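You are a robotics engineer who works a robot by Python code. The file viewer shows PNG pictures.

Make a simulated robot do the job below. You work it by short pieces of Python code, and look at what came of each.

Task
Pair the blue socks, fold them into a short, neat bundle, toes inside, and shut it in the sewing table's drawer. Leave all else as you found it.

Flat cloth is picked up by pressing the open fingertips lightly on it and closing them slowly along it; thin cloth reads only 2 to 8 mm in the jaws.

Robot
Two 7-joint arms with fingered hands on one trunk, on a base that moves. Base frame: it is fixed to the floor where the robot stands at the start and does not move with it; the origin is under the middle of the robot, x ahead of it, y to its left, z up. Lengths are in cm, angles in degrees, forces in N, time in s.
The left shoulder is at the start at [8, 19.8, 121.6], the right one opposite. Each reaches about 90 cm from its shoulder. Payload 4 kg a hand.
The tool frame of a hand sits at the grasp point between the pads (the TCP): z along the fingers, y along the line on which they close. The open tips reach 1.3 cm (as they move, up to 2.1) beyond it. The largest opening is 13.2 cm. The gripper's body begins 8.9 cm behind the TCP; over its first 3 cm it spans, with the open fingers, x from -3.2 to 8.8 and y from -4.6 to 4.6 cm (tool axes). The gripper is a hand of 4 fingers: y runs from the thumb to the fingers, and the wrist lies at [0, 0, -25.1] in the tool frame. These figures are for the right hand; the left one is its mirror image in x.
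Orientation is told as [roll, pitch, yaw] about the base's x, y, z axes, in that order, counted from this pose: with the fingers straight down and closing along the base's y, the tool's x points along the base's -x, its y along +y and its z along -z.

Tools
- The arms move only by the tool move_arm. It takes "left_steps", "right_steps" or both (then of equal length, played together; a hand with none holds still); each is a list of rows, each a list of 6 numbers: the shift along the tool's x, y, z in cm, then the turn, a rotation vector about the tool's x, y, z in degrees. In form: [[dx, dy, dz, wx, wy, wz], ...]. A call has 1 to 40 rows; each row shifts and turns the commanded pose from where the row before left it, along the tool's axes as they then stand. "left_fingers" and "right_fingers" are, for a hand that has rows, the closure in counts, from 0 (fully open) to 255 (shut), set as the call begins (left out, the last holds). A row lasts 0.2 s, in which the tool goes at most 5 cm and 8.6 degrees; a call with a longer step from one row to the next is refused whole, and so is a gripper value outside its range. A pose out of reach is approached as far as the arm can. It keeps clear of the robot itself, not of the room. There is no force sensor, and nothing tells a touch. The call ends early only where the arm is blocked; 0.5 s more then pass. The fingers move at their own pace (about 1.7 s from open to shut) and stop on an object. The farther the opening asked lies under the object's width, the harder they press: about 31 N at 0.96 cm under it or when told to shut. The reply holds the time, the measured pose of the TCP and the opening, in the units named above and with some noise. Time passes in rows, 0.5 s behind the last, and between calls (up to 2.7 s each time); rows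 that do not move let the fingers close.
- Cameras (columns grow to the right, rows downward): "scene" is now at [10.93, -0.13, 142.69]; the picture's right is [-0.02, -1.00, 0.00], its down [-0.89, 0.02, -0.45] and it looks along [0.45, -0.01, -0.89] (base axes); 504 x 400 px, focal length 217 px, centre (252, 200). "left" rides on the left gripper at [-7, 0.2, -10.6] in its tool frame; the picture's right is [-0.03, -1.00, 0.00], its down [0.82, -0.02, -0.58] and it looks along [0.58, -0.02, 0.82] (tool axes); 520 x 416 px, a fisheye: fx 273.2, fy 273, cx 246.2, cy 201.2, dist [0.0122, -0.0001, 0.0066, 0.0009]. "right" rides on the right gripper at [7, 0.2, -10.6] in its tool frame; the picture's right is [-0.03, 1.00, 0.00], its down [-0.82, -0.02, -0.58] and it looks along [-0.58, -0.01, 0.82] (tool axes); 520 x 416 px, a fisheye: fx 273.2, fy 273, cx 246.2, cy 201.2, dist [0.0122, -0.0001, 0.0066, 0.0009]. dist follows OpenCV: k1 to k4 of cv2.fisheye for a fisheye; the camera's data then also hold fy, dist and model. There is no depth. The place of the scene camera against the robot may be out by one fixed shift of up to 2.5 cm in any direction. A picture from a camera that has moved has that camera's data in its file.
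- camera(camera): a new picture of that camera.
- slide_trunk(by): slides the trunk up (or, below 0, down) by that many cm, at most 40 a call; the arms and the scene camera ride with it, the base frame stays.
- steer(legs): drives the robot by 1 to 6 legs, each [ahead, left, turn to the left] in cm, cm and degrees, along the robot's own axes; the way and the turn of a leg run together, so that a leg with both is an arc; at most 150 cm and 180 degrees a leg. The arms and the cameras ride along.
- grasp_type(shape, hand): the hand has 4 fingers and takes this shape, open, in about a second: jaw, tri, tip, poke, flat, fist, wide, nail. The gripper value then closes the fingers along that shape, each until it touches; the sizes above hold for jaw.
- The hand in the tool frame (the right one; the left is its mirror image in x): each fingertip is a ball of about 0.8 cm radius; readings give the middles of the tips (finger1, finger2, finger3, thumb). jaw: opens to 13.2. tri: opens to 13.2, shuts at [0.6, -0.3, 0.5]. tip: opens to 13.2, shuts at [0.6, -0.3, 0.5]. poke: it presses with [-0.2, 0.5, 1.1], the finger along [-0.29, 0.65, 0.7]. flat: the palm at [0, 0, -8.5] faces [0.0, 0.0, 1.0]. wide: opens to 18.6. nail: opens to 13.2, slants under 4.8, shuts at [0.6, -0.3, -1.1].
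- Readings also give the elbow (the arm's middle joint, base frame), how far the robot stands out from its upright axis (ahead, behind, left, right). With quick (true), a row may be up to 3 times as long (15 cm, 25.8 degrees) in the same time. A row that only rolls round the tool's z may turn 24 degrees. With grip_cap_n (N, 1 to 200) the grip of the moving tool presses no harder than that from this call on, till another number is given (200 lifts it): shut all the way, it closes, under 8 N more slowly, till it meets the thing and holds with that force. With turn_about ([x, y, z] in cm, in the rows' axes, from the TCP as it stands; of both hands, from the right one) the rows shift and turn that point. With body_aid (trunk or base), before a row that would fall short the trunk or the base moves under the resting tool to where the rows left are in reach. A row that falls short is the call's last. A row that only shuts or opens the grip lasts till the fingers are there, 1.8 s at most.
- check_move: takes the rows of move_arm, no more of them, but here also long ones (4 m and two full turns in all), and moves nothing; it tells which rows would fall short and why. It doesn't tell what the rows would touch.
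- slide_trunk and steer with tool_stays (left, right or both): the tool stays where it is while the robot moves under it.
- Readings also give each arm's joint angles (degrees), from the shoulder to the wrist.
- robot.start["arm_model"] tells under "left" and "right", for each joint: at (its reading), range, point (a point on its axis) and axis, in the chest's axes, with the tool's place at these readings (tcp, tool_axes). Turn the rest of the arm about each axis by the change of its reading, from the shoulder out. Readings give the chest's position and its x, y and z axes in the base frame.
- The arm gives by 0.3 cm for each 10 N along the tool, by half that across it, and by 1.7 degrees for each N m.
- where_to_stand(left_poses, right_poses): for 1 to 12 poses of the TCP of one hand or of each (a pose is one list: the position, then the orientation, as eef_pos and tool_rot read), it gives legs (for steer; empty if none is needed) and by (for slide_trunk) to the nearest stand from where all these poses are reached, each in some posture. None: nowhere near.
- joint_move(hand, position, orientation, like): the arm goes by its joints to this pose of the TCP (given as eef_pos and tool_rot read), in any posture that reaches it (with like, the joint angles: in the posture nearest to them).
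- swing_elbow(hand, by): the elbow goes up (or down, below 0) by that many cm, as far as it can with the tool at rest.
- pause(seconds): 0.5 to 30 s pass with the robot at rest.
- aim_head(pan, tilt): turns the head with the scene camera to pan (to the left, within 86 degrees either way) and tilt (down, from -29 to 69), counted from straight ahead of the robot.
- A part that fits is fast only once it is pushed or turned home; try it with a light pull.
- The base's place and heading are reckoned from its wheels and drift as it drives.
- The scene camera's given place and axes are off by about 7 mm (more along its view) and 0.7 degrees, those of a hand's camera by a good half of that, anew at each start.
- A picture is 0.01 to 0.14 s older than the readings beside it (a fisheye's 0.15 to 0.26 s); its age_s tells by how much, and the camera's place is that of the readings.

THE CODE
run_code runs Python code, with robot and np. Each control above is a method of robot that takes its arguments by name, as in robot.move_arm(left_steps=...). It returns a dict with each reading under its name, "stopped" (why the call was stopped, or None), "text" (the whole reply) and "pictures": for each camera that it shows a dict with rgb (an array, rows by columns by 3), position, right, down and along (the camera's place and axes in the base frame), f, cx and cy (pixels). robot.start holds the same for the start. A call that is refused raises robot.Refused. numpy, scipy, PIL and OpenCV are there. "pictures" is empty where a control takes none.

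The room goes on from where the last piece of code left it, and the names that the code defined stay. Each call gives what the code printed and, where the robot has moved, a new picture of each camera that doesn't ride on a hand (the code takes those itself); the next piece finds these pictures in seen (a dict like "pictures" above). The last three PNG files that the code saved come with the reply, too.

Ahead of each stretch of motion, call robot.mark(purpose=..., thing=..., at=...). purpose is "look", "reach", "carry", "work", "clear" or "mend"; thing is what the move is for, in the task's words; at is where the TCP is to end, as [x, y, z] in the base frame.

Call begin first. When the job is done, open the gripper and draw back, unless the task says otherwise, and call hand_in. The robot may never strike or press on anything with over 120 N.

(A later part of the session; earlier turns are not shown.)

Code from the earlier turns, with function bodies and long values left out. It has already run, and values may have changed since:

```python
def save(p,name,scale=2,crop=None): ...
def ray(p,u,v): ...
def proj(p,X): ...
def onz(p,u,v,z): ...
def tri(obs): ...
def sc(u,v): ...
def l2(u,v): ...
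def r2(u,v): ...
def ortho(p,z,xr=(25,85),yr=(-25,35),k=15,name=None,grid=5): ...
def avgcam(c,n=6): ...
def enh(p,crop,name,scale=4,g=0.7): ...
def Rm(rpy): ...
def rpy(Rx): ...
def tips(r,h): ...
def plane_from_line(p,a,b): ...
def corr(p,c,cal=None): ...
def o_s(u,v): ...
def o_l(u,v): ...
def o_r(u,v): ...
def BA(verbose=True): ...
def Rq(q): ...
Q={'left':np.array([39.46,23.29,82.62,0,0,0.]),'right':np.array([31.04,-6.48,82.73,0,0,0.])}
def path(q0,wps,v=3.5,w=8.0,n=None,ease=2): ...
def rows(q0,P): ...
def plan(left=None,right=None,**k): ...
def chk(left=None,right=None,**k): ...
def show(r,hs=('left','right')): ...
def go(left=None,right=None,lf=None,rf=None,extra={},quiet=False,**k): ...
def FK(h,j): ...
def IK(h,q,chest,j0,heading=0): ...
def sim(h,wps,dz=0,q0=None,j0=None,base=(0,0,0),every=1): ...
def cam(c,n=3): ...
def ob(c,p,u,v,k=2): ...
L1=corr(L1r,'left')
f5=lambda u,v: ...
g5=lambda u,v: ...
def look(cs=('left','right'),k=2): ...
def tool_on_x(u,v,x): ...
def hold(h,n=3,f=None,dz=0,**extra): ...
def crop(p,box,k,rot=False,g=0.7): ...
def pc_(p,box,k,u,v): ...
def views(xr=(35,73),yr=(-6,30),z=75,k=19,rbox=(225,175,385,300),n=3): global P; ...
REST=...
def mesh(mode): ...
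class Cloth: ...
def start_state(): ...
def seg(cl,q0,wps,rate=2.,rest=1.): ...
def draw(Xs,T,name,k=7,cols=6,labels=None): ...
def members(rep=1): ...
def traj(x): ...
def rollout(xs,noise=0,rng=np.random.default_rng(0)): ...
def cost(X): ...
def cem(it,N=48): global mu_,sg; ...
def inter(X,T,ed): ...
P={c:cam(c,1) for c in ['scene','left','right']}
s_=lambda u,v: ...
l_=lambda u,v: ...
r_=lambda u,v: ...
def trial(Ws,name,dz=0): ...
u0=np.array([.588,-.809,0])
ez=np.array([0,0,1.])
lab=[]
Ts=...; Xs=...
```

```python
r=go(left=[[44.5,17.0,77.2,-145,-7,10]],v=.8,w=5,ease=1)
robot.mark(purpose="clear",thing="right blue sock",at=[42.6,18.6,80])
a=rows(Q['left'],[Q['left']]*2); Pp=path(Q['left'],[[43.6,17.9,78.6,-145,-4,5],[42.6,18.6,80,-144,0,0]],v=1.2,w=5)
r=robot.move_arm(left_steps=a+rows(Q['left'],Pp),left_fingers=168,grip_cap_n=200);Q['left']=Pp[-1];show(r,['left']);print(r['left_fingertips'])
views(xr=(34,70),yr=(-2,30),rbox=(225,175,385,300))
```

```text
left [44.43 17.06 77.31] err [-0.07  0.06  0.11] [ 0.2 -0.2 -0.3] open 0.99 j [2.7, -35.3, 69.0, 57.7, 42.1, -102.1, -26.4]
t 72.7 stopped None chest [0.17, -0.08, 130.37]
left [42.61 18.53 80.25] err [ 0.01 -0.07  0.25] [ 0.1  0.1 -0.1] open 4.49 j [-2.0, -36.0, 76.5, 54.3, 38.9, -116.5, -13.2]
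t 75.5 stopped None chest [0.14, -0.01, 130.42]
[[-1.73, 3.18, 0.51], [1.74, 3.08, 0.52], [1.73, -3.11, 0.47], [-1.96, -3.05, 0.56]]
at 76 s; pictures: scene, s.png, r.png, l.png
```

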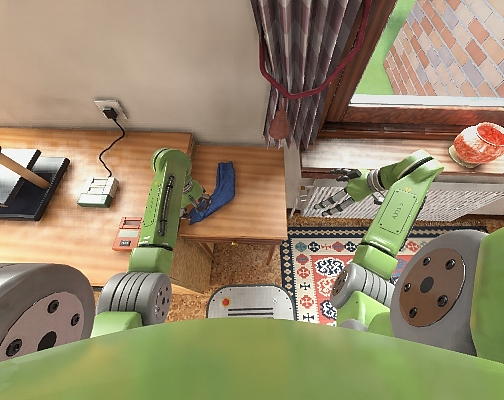

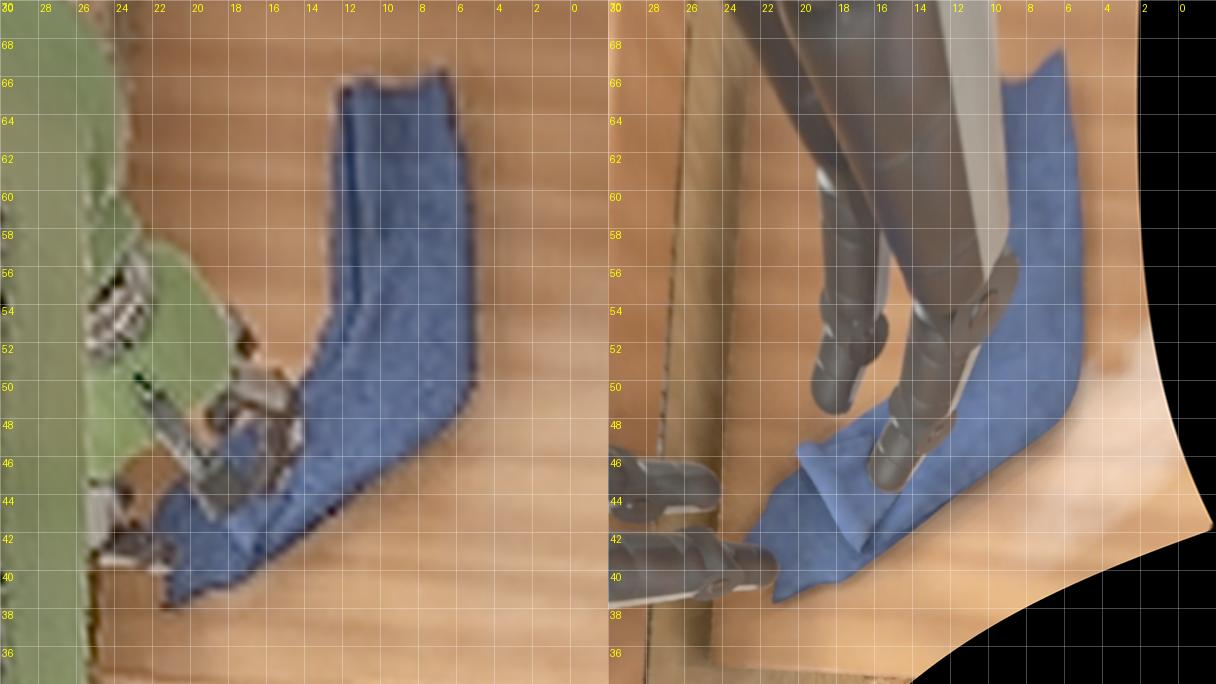

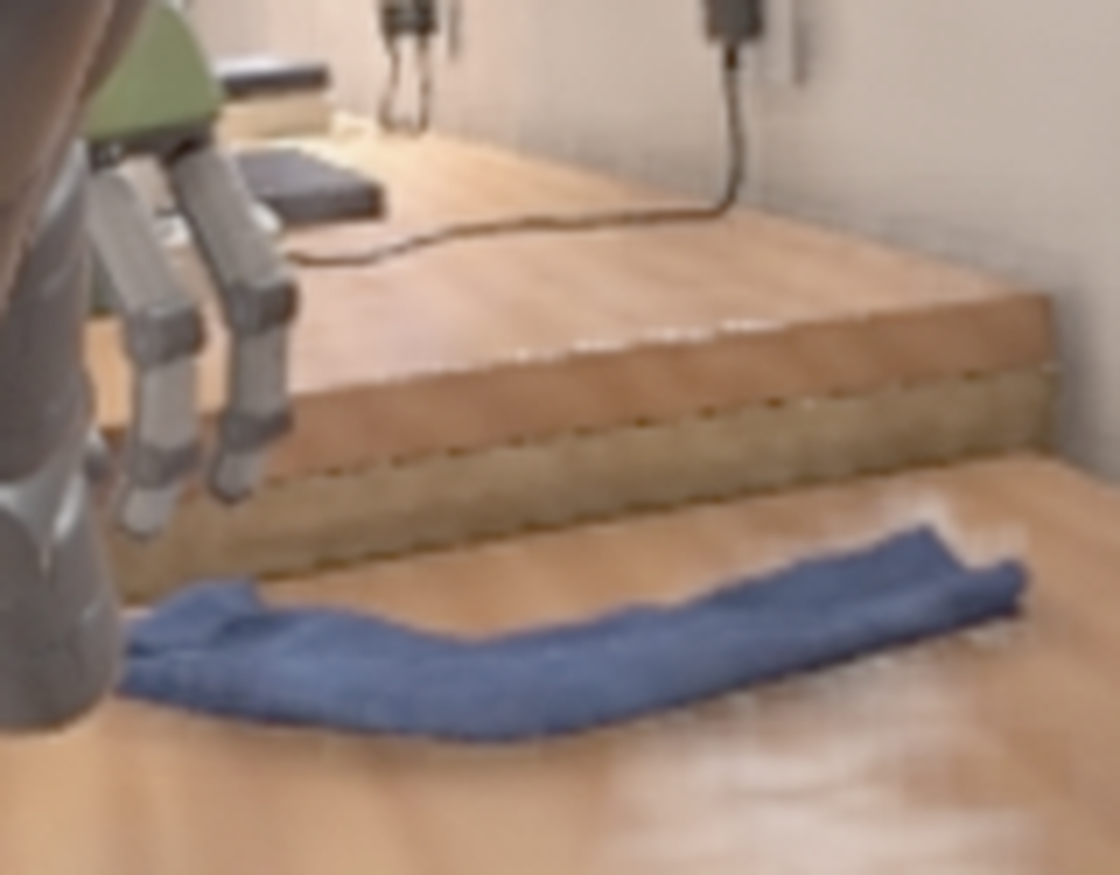

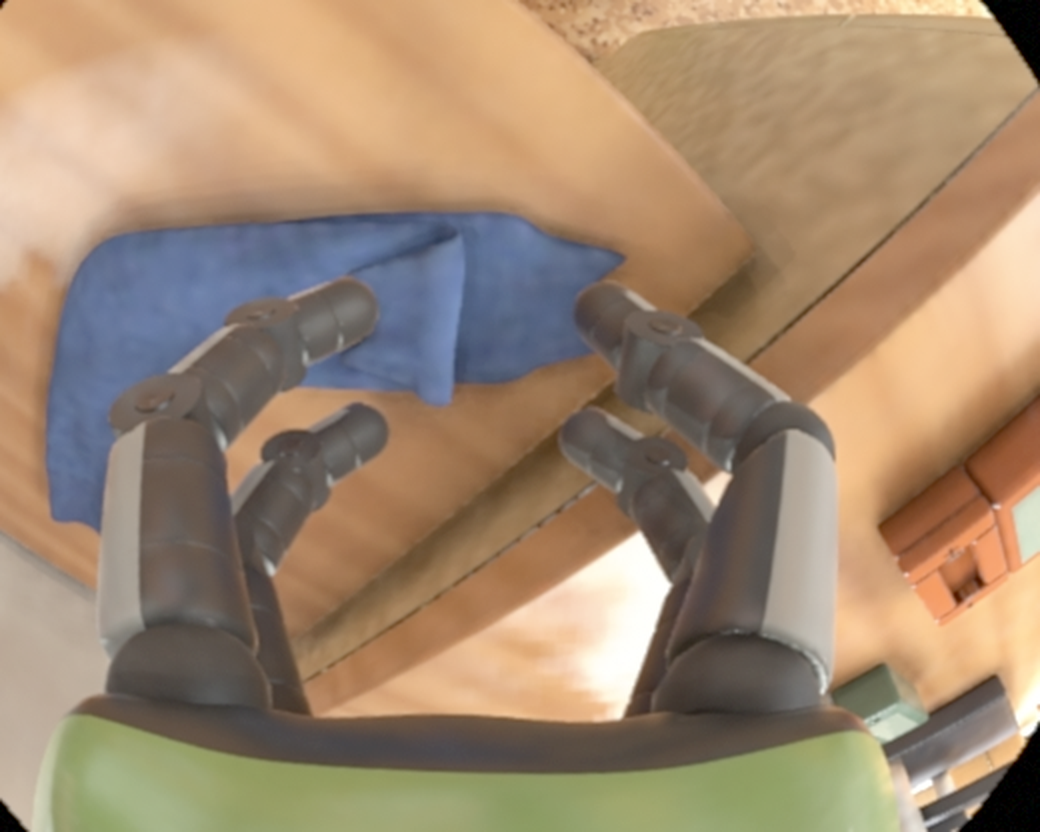

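```python
P={c:cam(c,6) for c in ['scene','left','right']}
bl,br,bs=(130,80),(310,185),(180,150)
crop(P['left'],(130,80,340,230),6,g=.55).save('l.png')
crop(P['right'],(310,185,380,235),16,g=.5).save('r.png')
crop(P['scene'],(180,150,250,230),13,g=.6).save('s.png')
p=P['left']
for uv in [(307,678),(450,552),(660,385)]: print('desk slab lower edge z76.5',onz(p,uv[0]/2,uv[1]/2,76.5).round(1))
for uv in [(310,712),(560,575),(640,520),(900,330),(1030,225)]: print('desk top edge',onz(p,uv[0]/2,uv[1]/2,79.1).round(1))
for uv in [(300,645),(560,415),(750,258)]: print('table edge',onz(p,uv[0]/2,uv[1]/2,73.95).round(1))
for uv in [(428,20),(418,300),(416,560)]: print('L1 desk top edge',onz(L1,uv[0]/2,uv[1]/2,79.1).round(1))
```

```text
desk slab lower edge z76.5 [68.3 24.4 76.5]
desk slab lower edge z76.5 [51.7 24.1 76.5]
desk slab lower edge z76.5 [40.5 24.8 76.5]
desk top edge [67.2 24.7 79.1]
desk top edge [47.7 26.4 79.1]
desk top edge [43.9 26.6 79.1]
desk top edge [33.5 27.8 79.1]
desk top edge [27.4 28.9 79.1]
table edge [69.2 23.8 74. ]
table edge [44.8 24.4 74. ]
table edge [35.4 25.3 74. ]
L1 desk top edge [48.5 25.7 79.1]
L1 desk top edge [35.8 26.3 79.1]
L1 desk top edge [16.5 27.5 79.1]
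at 76 s; pictures: l.png, r.png, s.png
```

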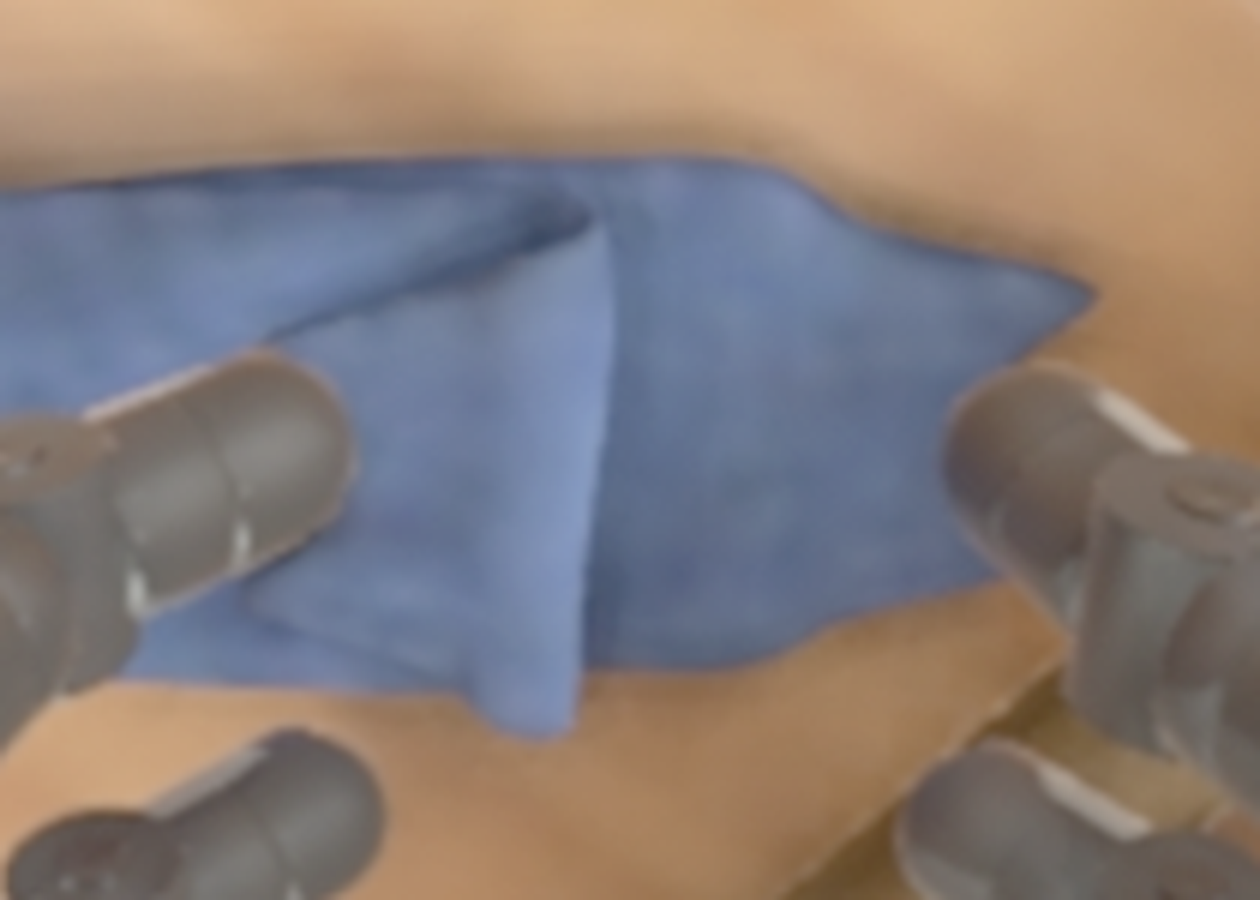

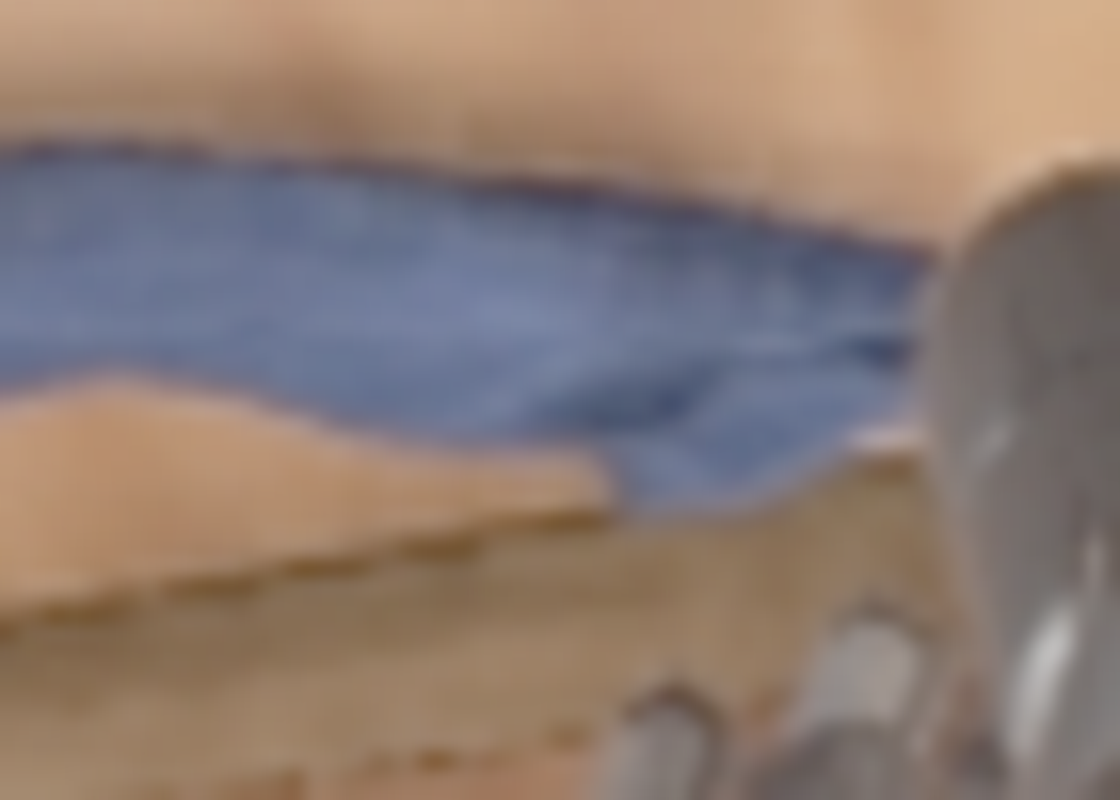

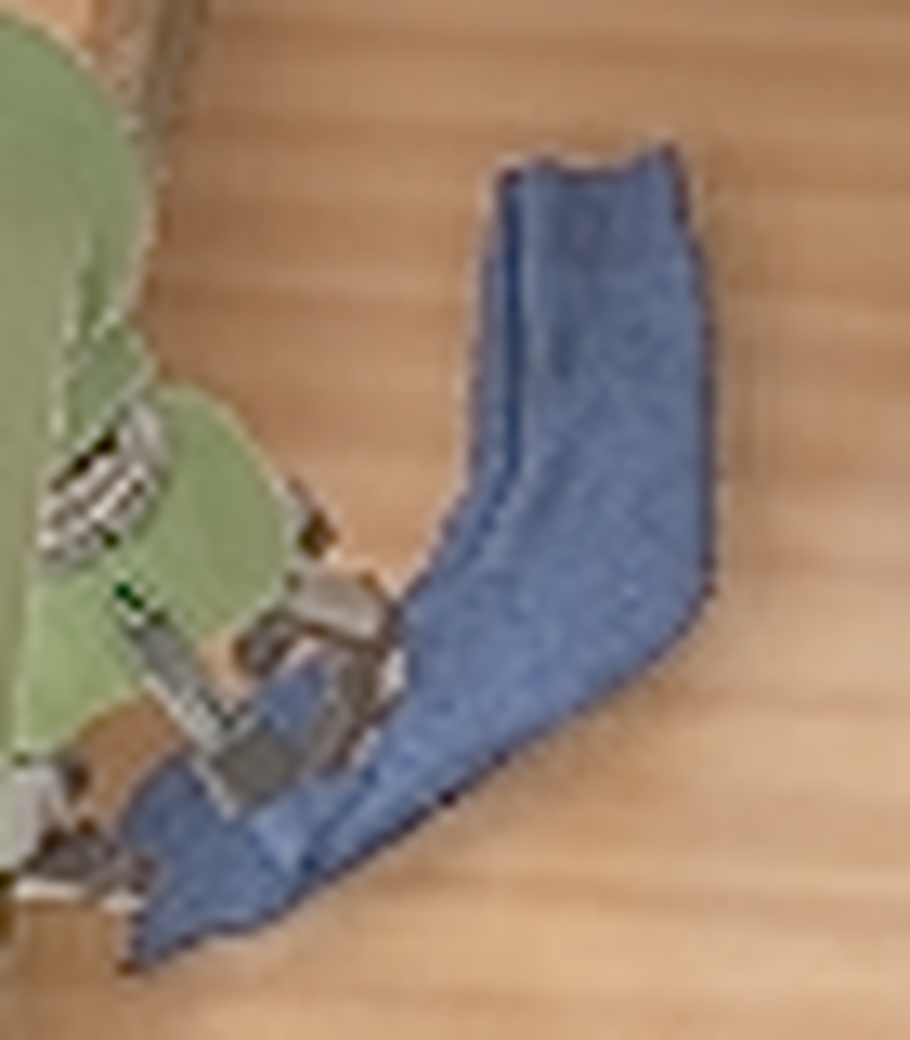

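```python
robot.mark(purpose="reach",thing="toes of the paired blue socks",at=[42.25,19.1,75.4])
r=go(left=[[42.3,19.05,77.5,-144,0,0],[42.3,19.1,75.3,-144,0,0]],v=1.4,w=5,lf=170)
print(r['left_fingertips'])
P={c:cam(c,3) for c in ['left']}
crop(P['left'],(0,0,520,416),2,g=.6).save('l.png')
```

```text
left [42.24 19.02 75.69] err [-0.06 -0.08  0.39] [ 0.  -0.2 -0.2] open 4.31 j [-1.0, -33.0, 69.2, 52.9, 34.7, -107.9, -18.6]
t 77.0 stopped None chest [-0.07, -0.06, 130.52]
[[-1.78, 3.08, 0.44], [1.79, 2.91, 0.48], [1.84, -3.02, 0.48], [-1.85, -3.01, 0.61]]
at 77 s; pictures: scene, l.png
```

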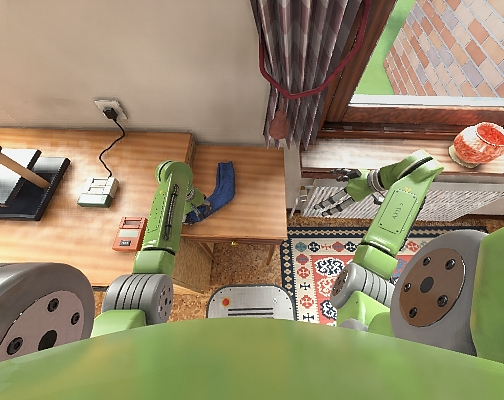

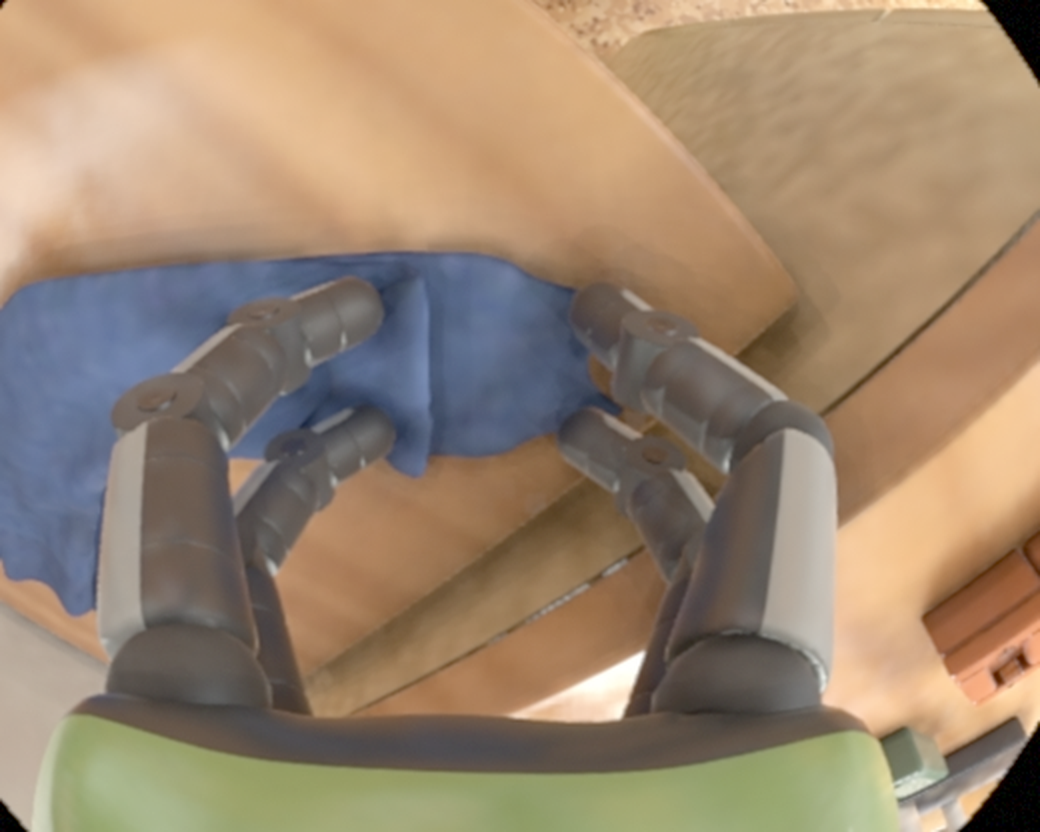

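```python
print(Q)
r=robot.camera(camera='left'); print(r['text'][:900])
P={c:cam(c,3) for c in ['left']}
crop(P['left'],(0,0,520,416),2,g=.6).save('l.png')
```

```text
{'left': array([  42.3,   19.1,   75.3, -144. ,    0. ,    0. ]), 'right': array([ 44., -27.,  87.,  60., -16., -29.])}
taken
at 77 s; pictures: l.png
```

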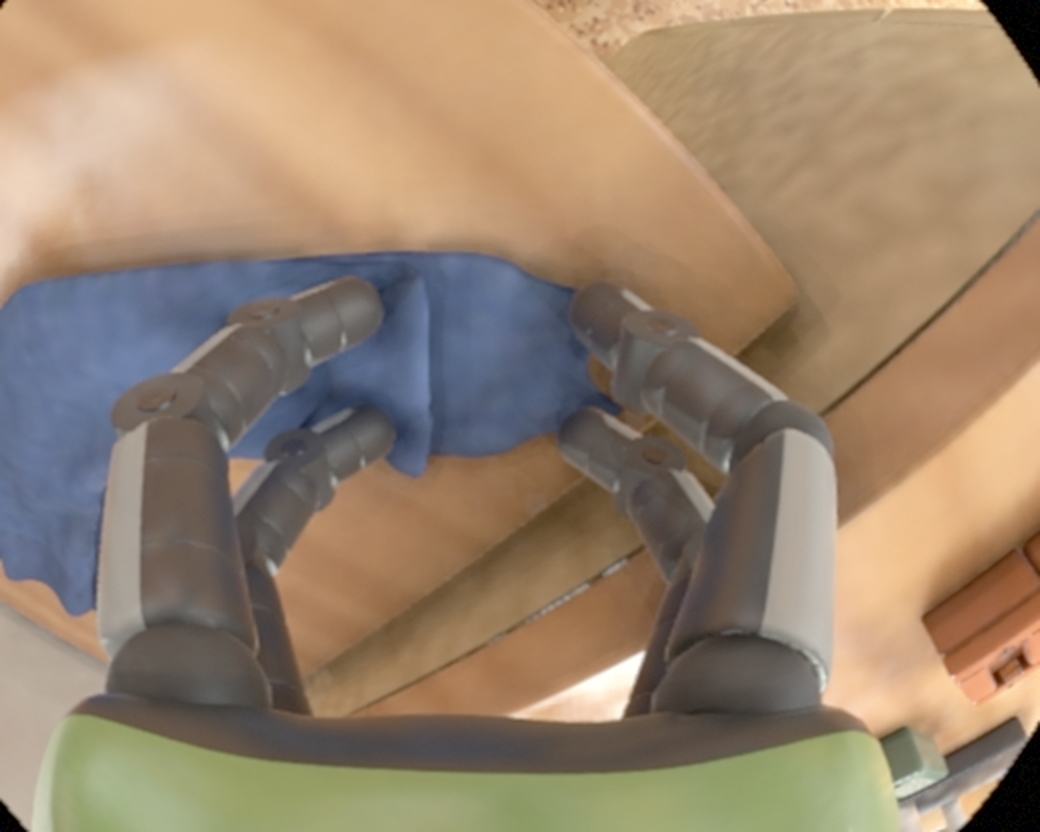

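```python
r=hold('left',3,f=208,dz=-0.25,grip_cap_n=7)
P={c:cam(c,3) for c in ['left','right']}
crop(P['left'],(60,60,420,320),3,g=.6).save('l.png')
crop(P['right'],(225,175,385,300),7,g=.55).rotate(180).save('r.png')
```

```text
left [42.48 18.76 75.77] err [ 0.18 -0.34  0.72] [-0.5 -0.7 -0.1] open 2.52 j [-1.0, -32.9, 69.1, 53.0, 34.7, -107.4, -18.8]
t 78.1 stopped None chest [-0.03, -0.09, 130.51]
[[-1.81, 2.17, 0.47], [1.84, 2.22, 0.51], [1.79, -2.01, 0.45], [-1.9, -1.93, 0.48]]
at 78 s; pictures: scene, l.png, r.png
```

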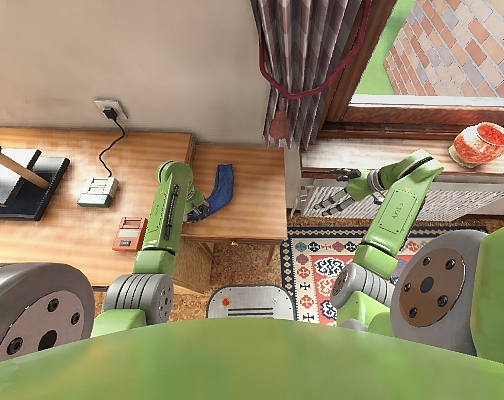

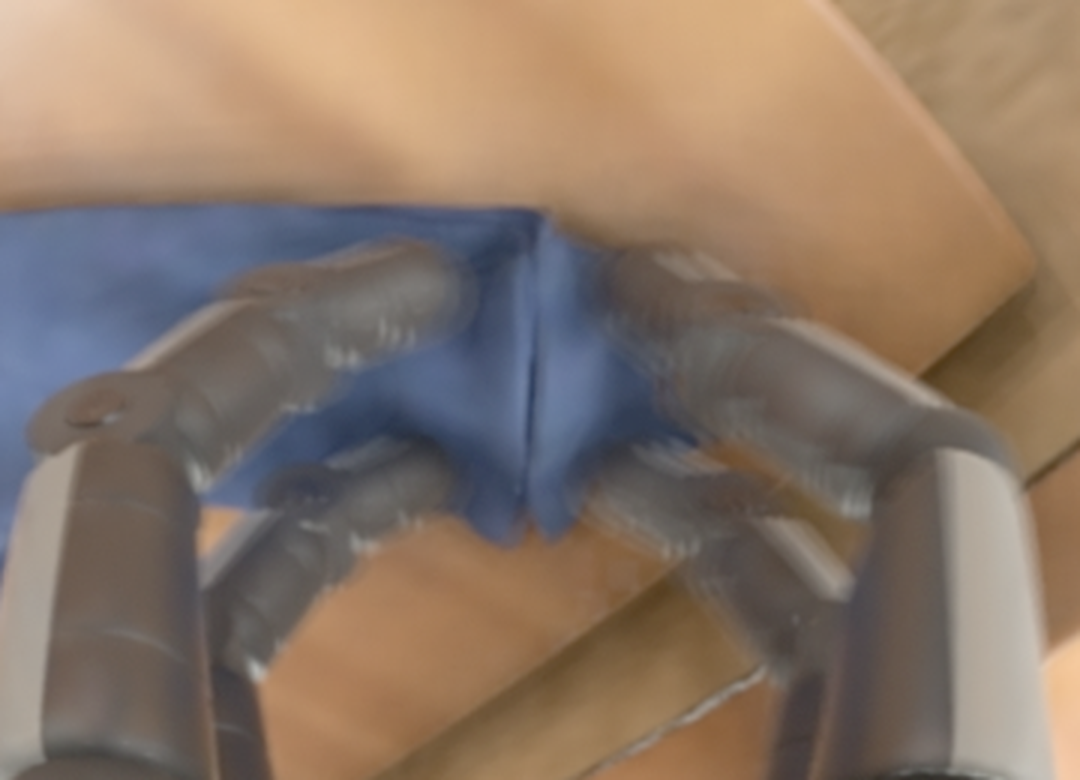

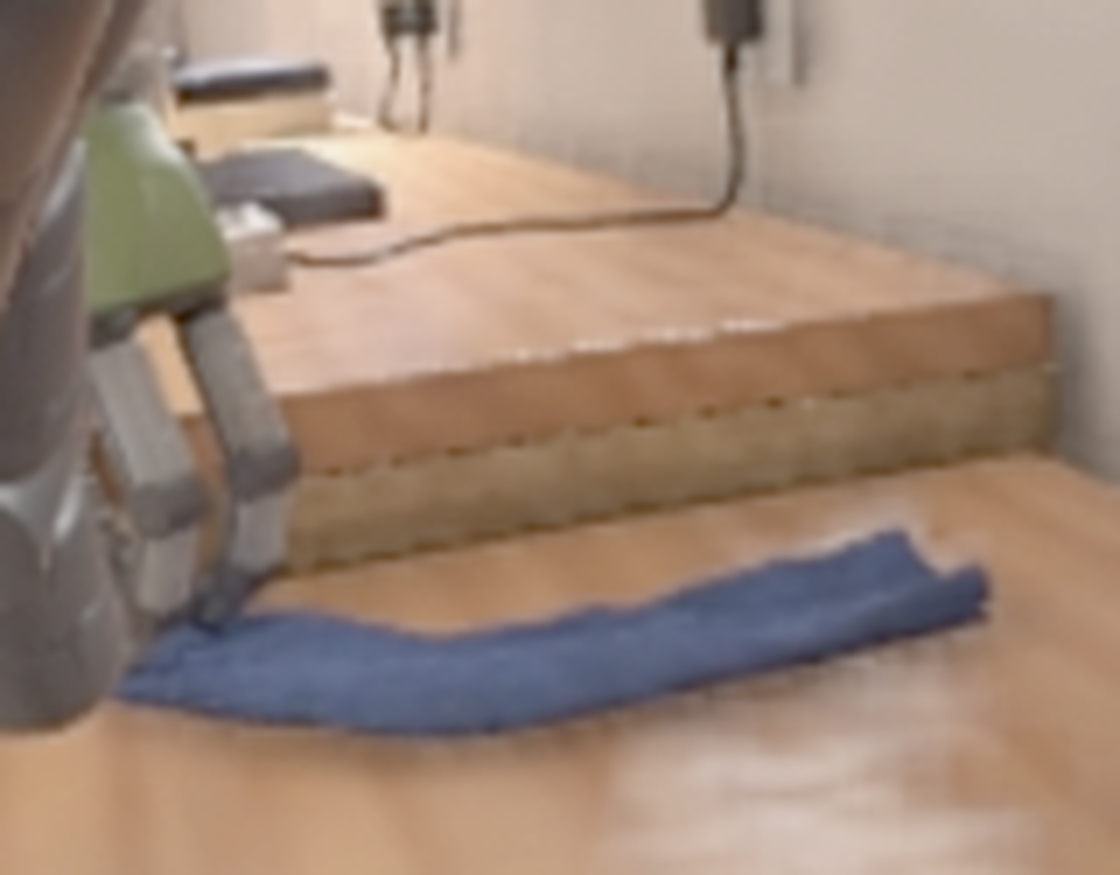

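```python
r=hold('left',3,f=255,dz=0.25,grip_cap_n=18)
views(xr=(34,70),yr=(-2,30),rbox=(225,175,385,300))
```

```text
left [42.34 18.98 75.5 ] err [ 0.04 -0.12  0.2 ] [ 0.   0.  -0.1] open 1.12 j [-1.2, -32.9, 69.1, 52.7, 34.4, -107.8, -18.4]
t 79.8 stopped None chest [0.06, -0.14, 130.45]
[[-1.86, 1.04, 0.18], [1.84, 0.94, 0.27], [1.8, -0.63, 0.12], [-1.91, -0.73, 0.3]]
at 80 s; pictures: scene, s.png, r.png, l.png
```

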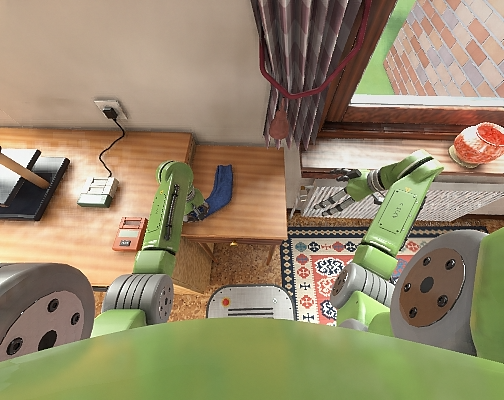

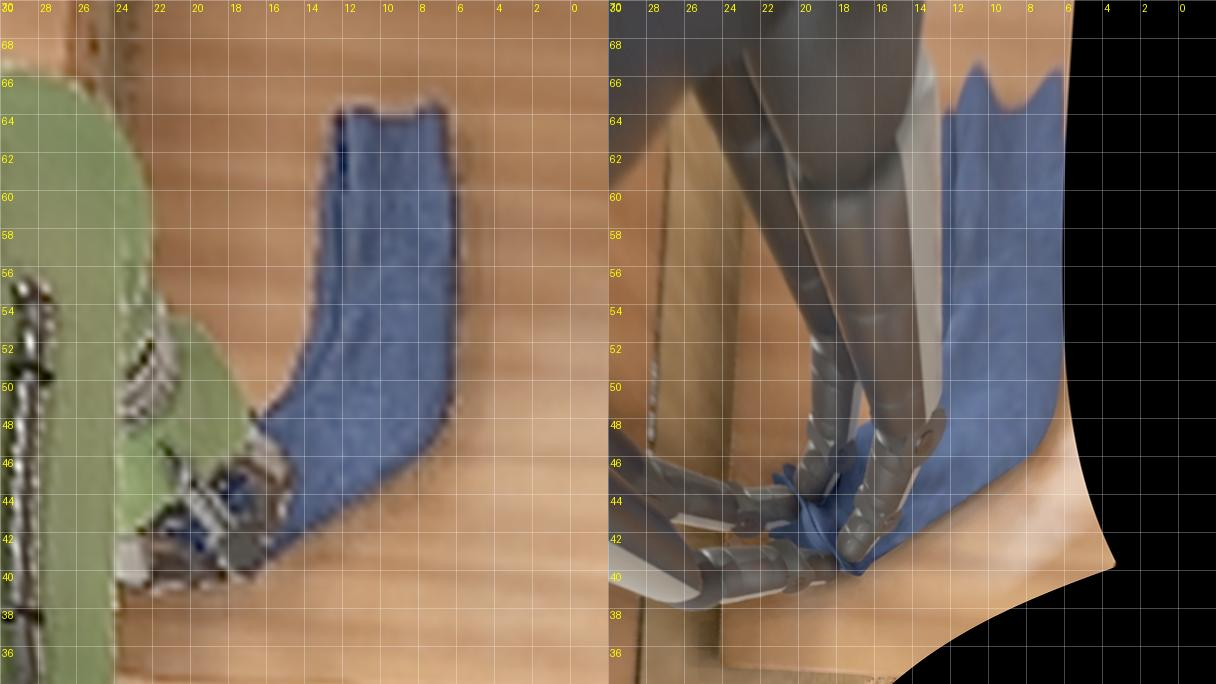

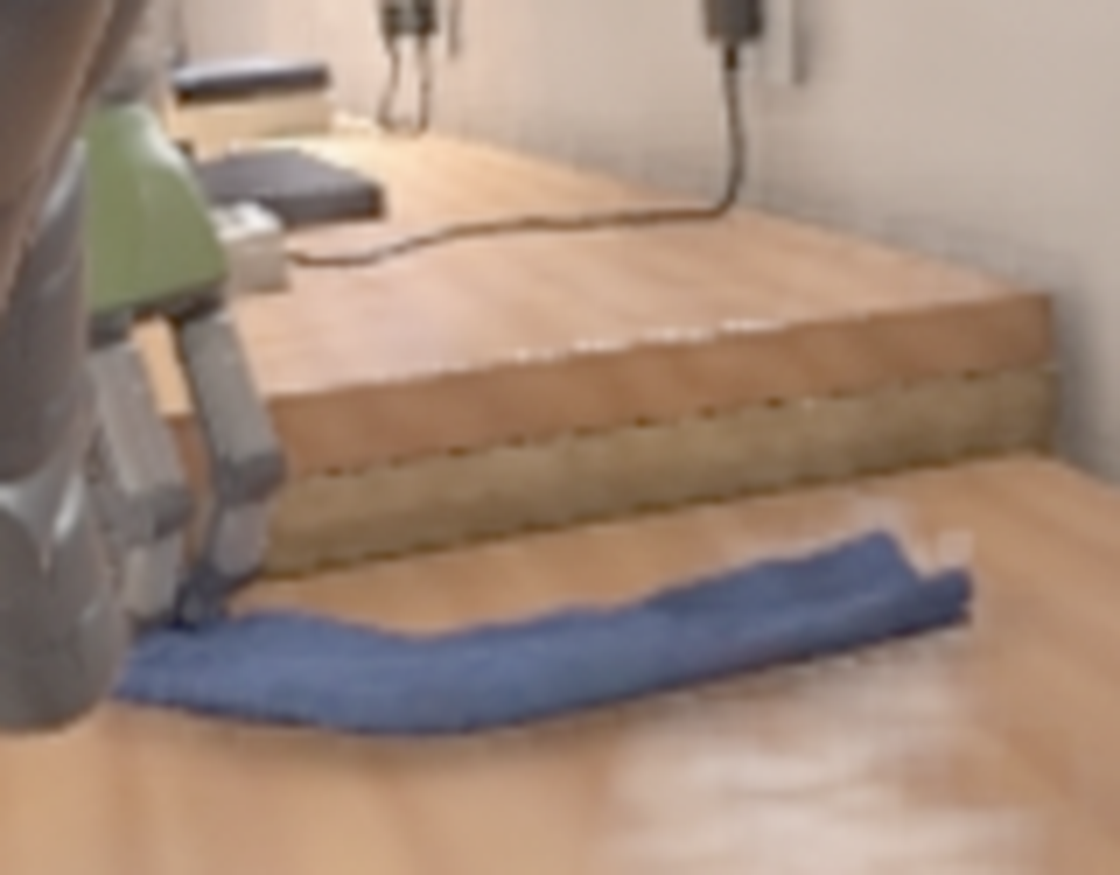

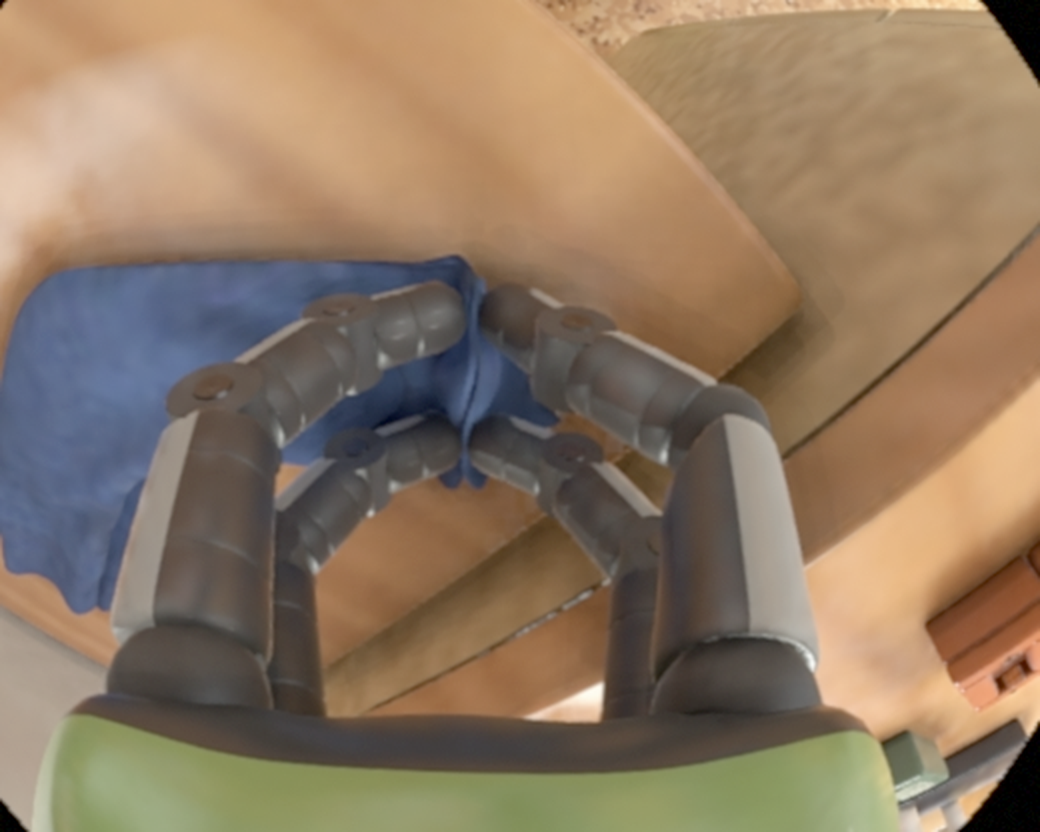

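```python
W=[[42.4,18.9,78.3,-144,0,0],[43.4,16.8,80.5,-143,5,-7],[45.4,14.1,81.1,-141,10,-13],[47.4,11.9,80.1,-138,15,-18],[48.7,10.9,78.4,-135,18,-20]]
c=chk(left=W,v=1.3,w=5)
if 'every row' in c['text']:
    robot.mark(purpose="work",thing="blue socks: fold the toes in",at=[48.7,10.9,78.4])
    r=go(left=W,v=1.3,w=5)
    views(xr=(34,70),yr=(-4,28),rbox=(225,175,385,300))
```

```text
14 every row is in reach
left fingertips at the last pose, as now bent (base frame): [[47.9, 9.0, 77.8], [50.4, 11.5, 77.9], [49.4, 12.5, 78.6], [46.6, 10.1, 78.5]]
left [48.58 10.79 78.43] err [-0.12 -0.11  0.03] [ 0.  -0.  -0.3] open 0.81 j [-19.9, 17.8, 48.1, 12.2, 32.5, -127.1, 20.0]
t 83.0 stopped None chest [0.32, -0.15, 130.44]
at 83 s; pictures: scene, s.png, r.png, l.png
```

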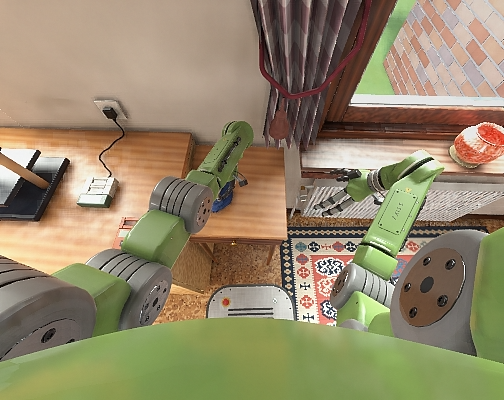

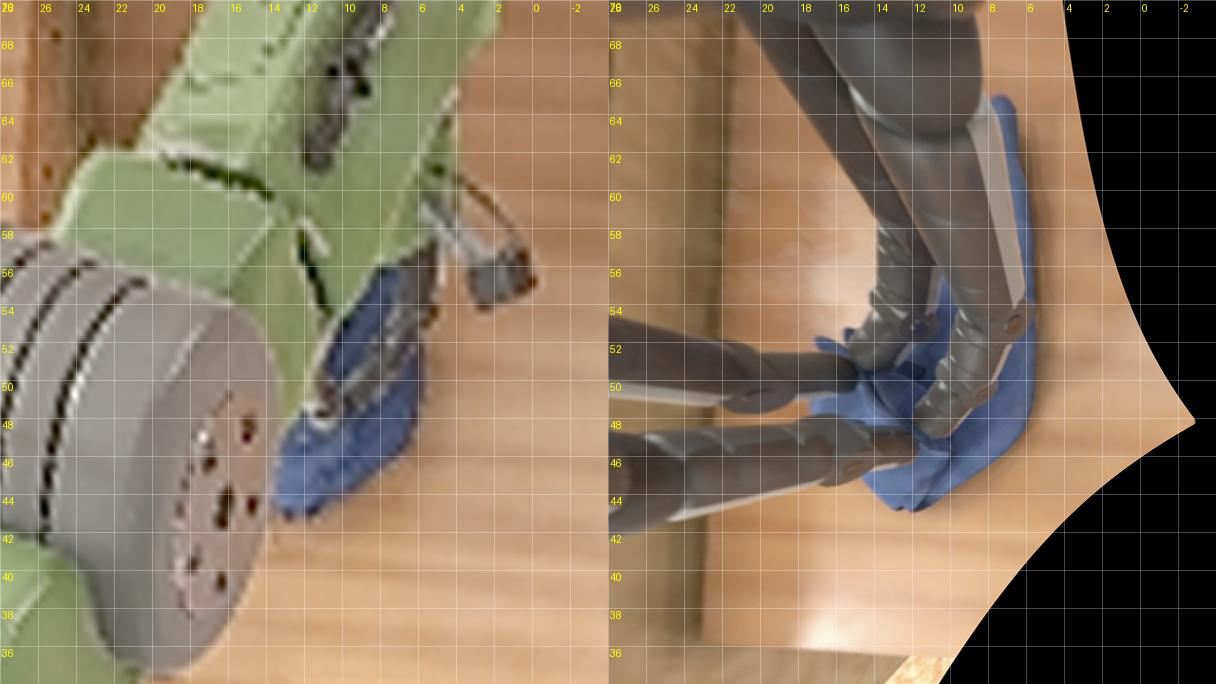

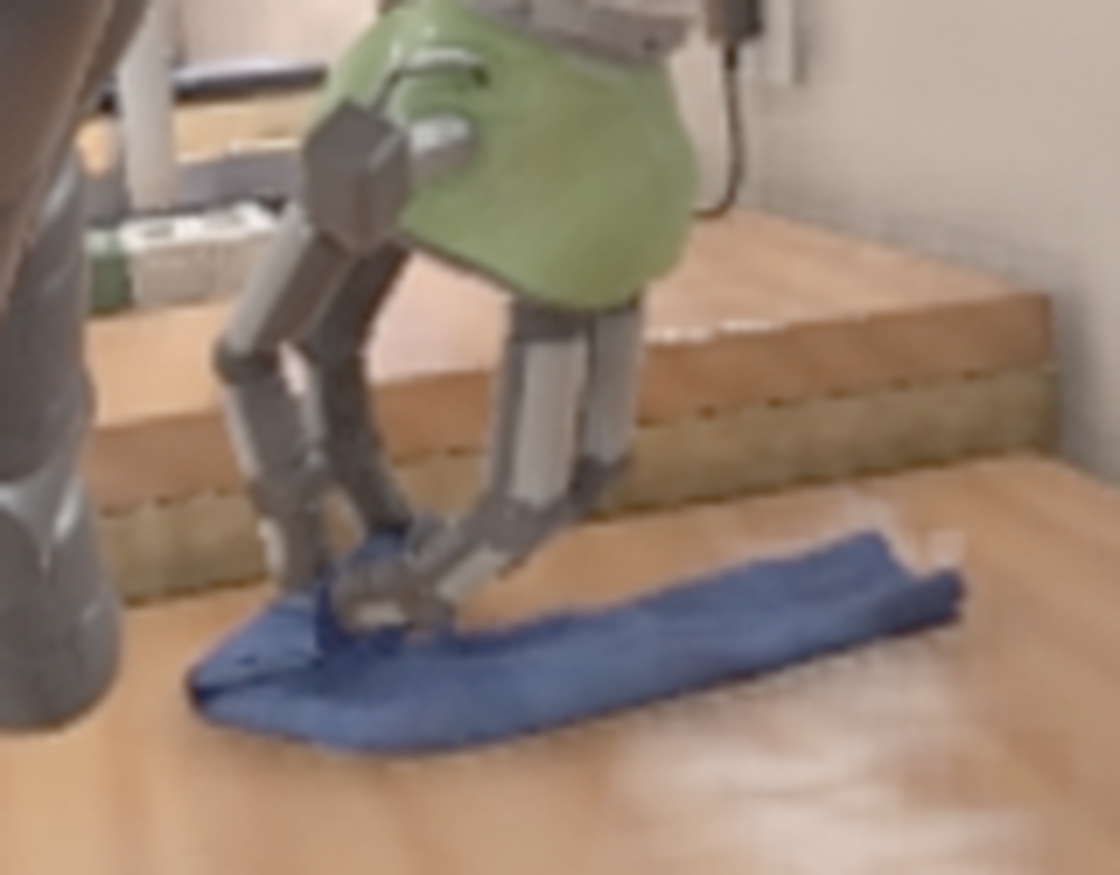

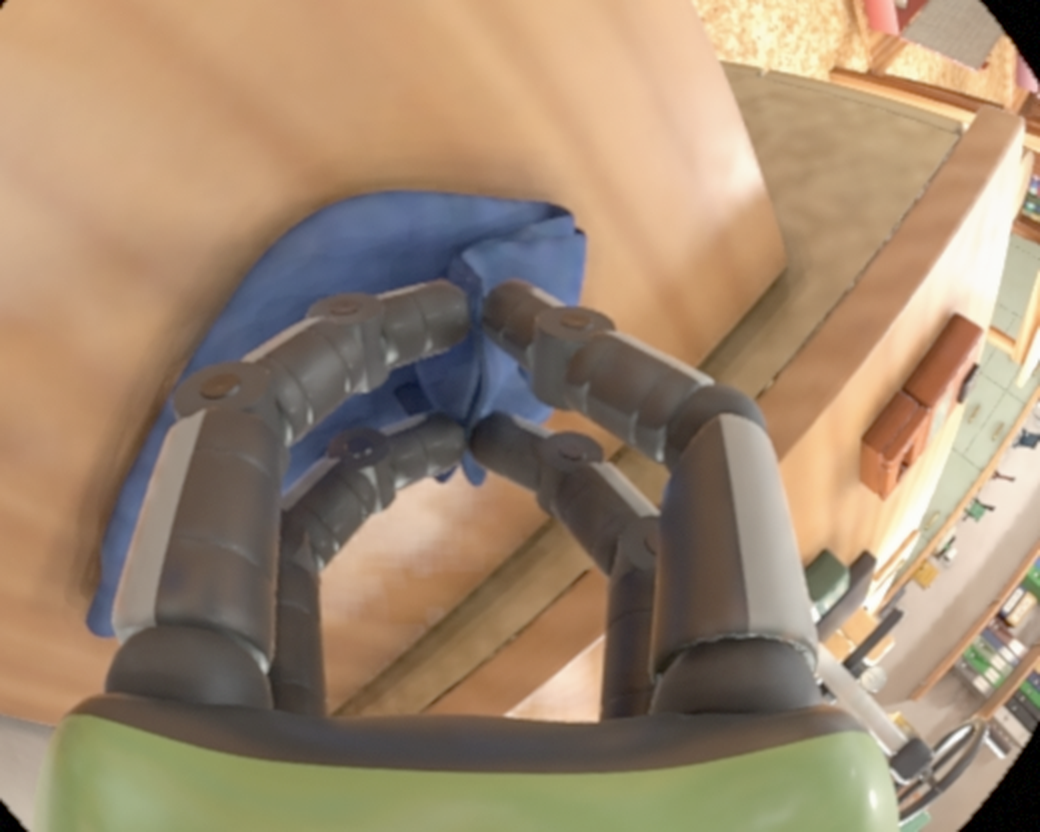

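```python
robot.mark(purpose="clear",thing="toes of the blue socks",at=[53,8.5,83])
Pp=path(Q['left'],[[50.8,8.9,78.5,-133,16,-17],[52.3,8.0,80,-128,10,-11],[54.5,8.6,84,-118,0,0]],v=1.5,w=6)
r=robot.move_arm(left_steps=rows(Q['left'],[Q['left']]*2)+rows(Q['left'],Pp),left_fingers=170,grip_cap_n=200);Q['left']=Pp[-1];show(r,['left'])
views(xr=(36,70),yr=(-4,26),rbox=(245,175,385,280),k=21)
```

```text
left [54.43  8.42 84.08] err [-0.07 -0.18  0.08] [ 0.3 -0.1  0. ] open 4.44 j [-13.8, 0.3, 64.7, 30.7, 39.3, -117.6, 25.4]
t 86.2 stopped None chest [0.17, -0.17, 130.49]
at 86 s; pictures: scene, s.png, r.png, l.png
```

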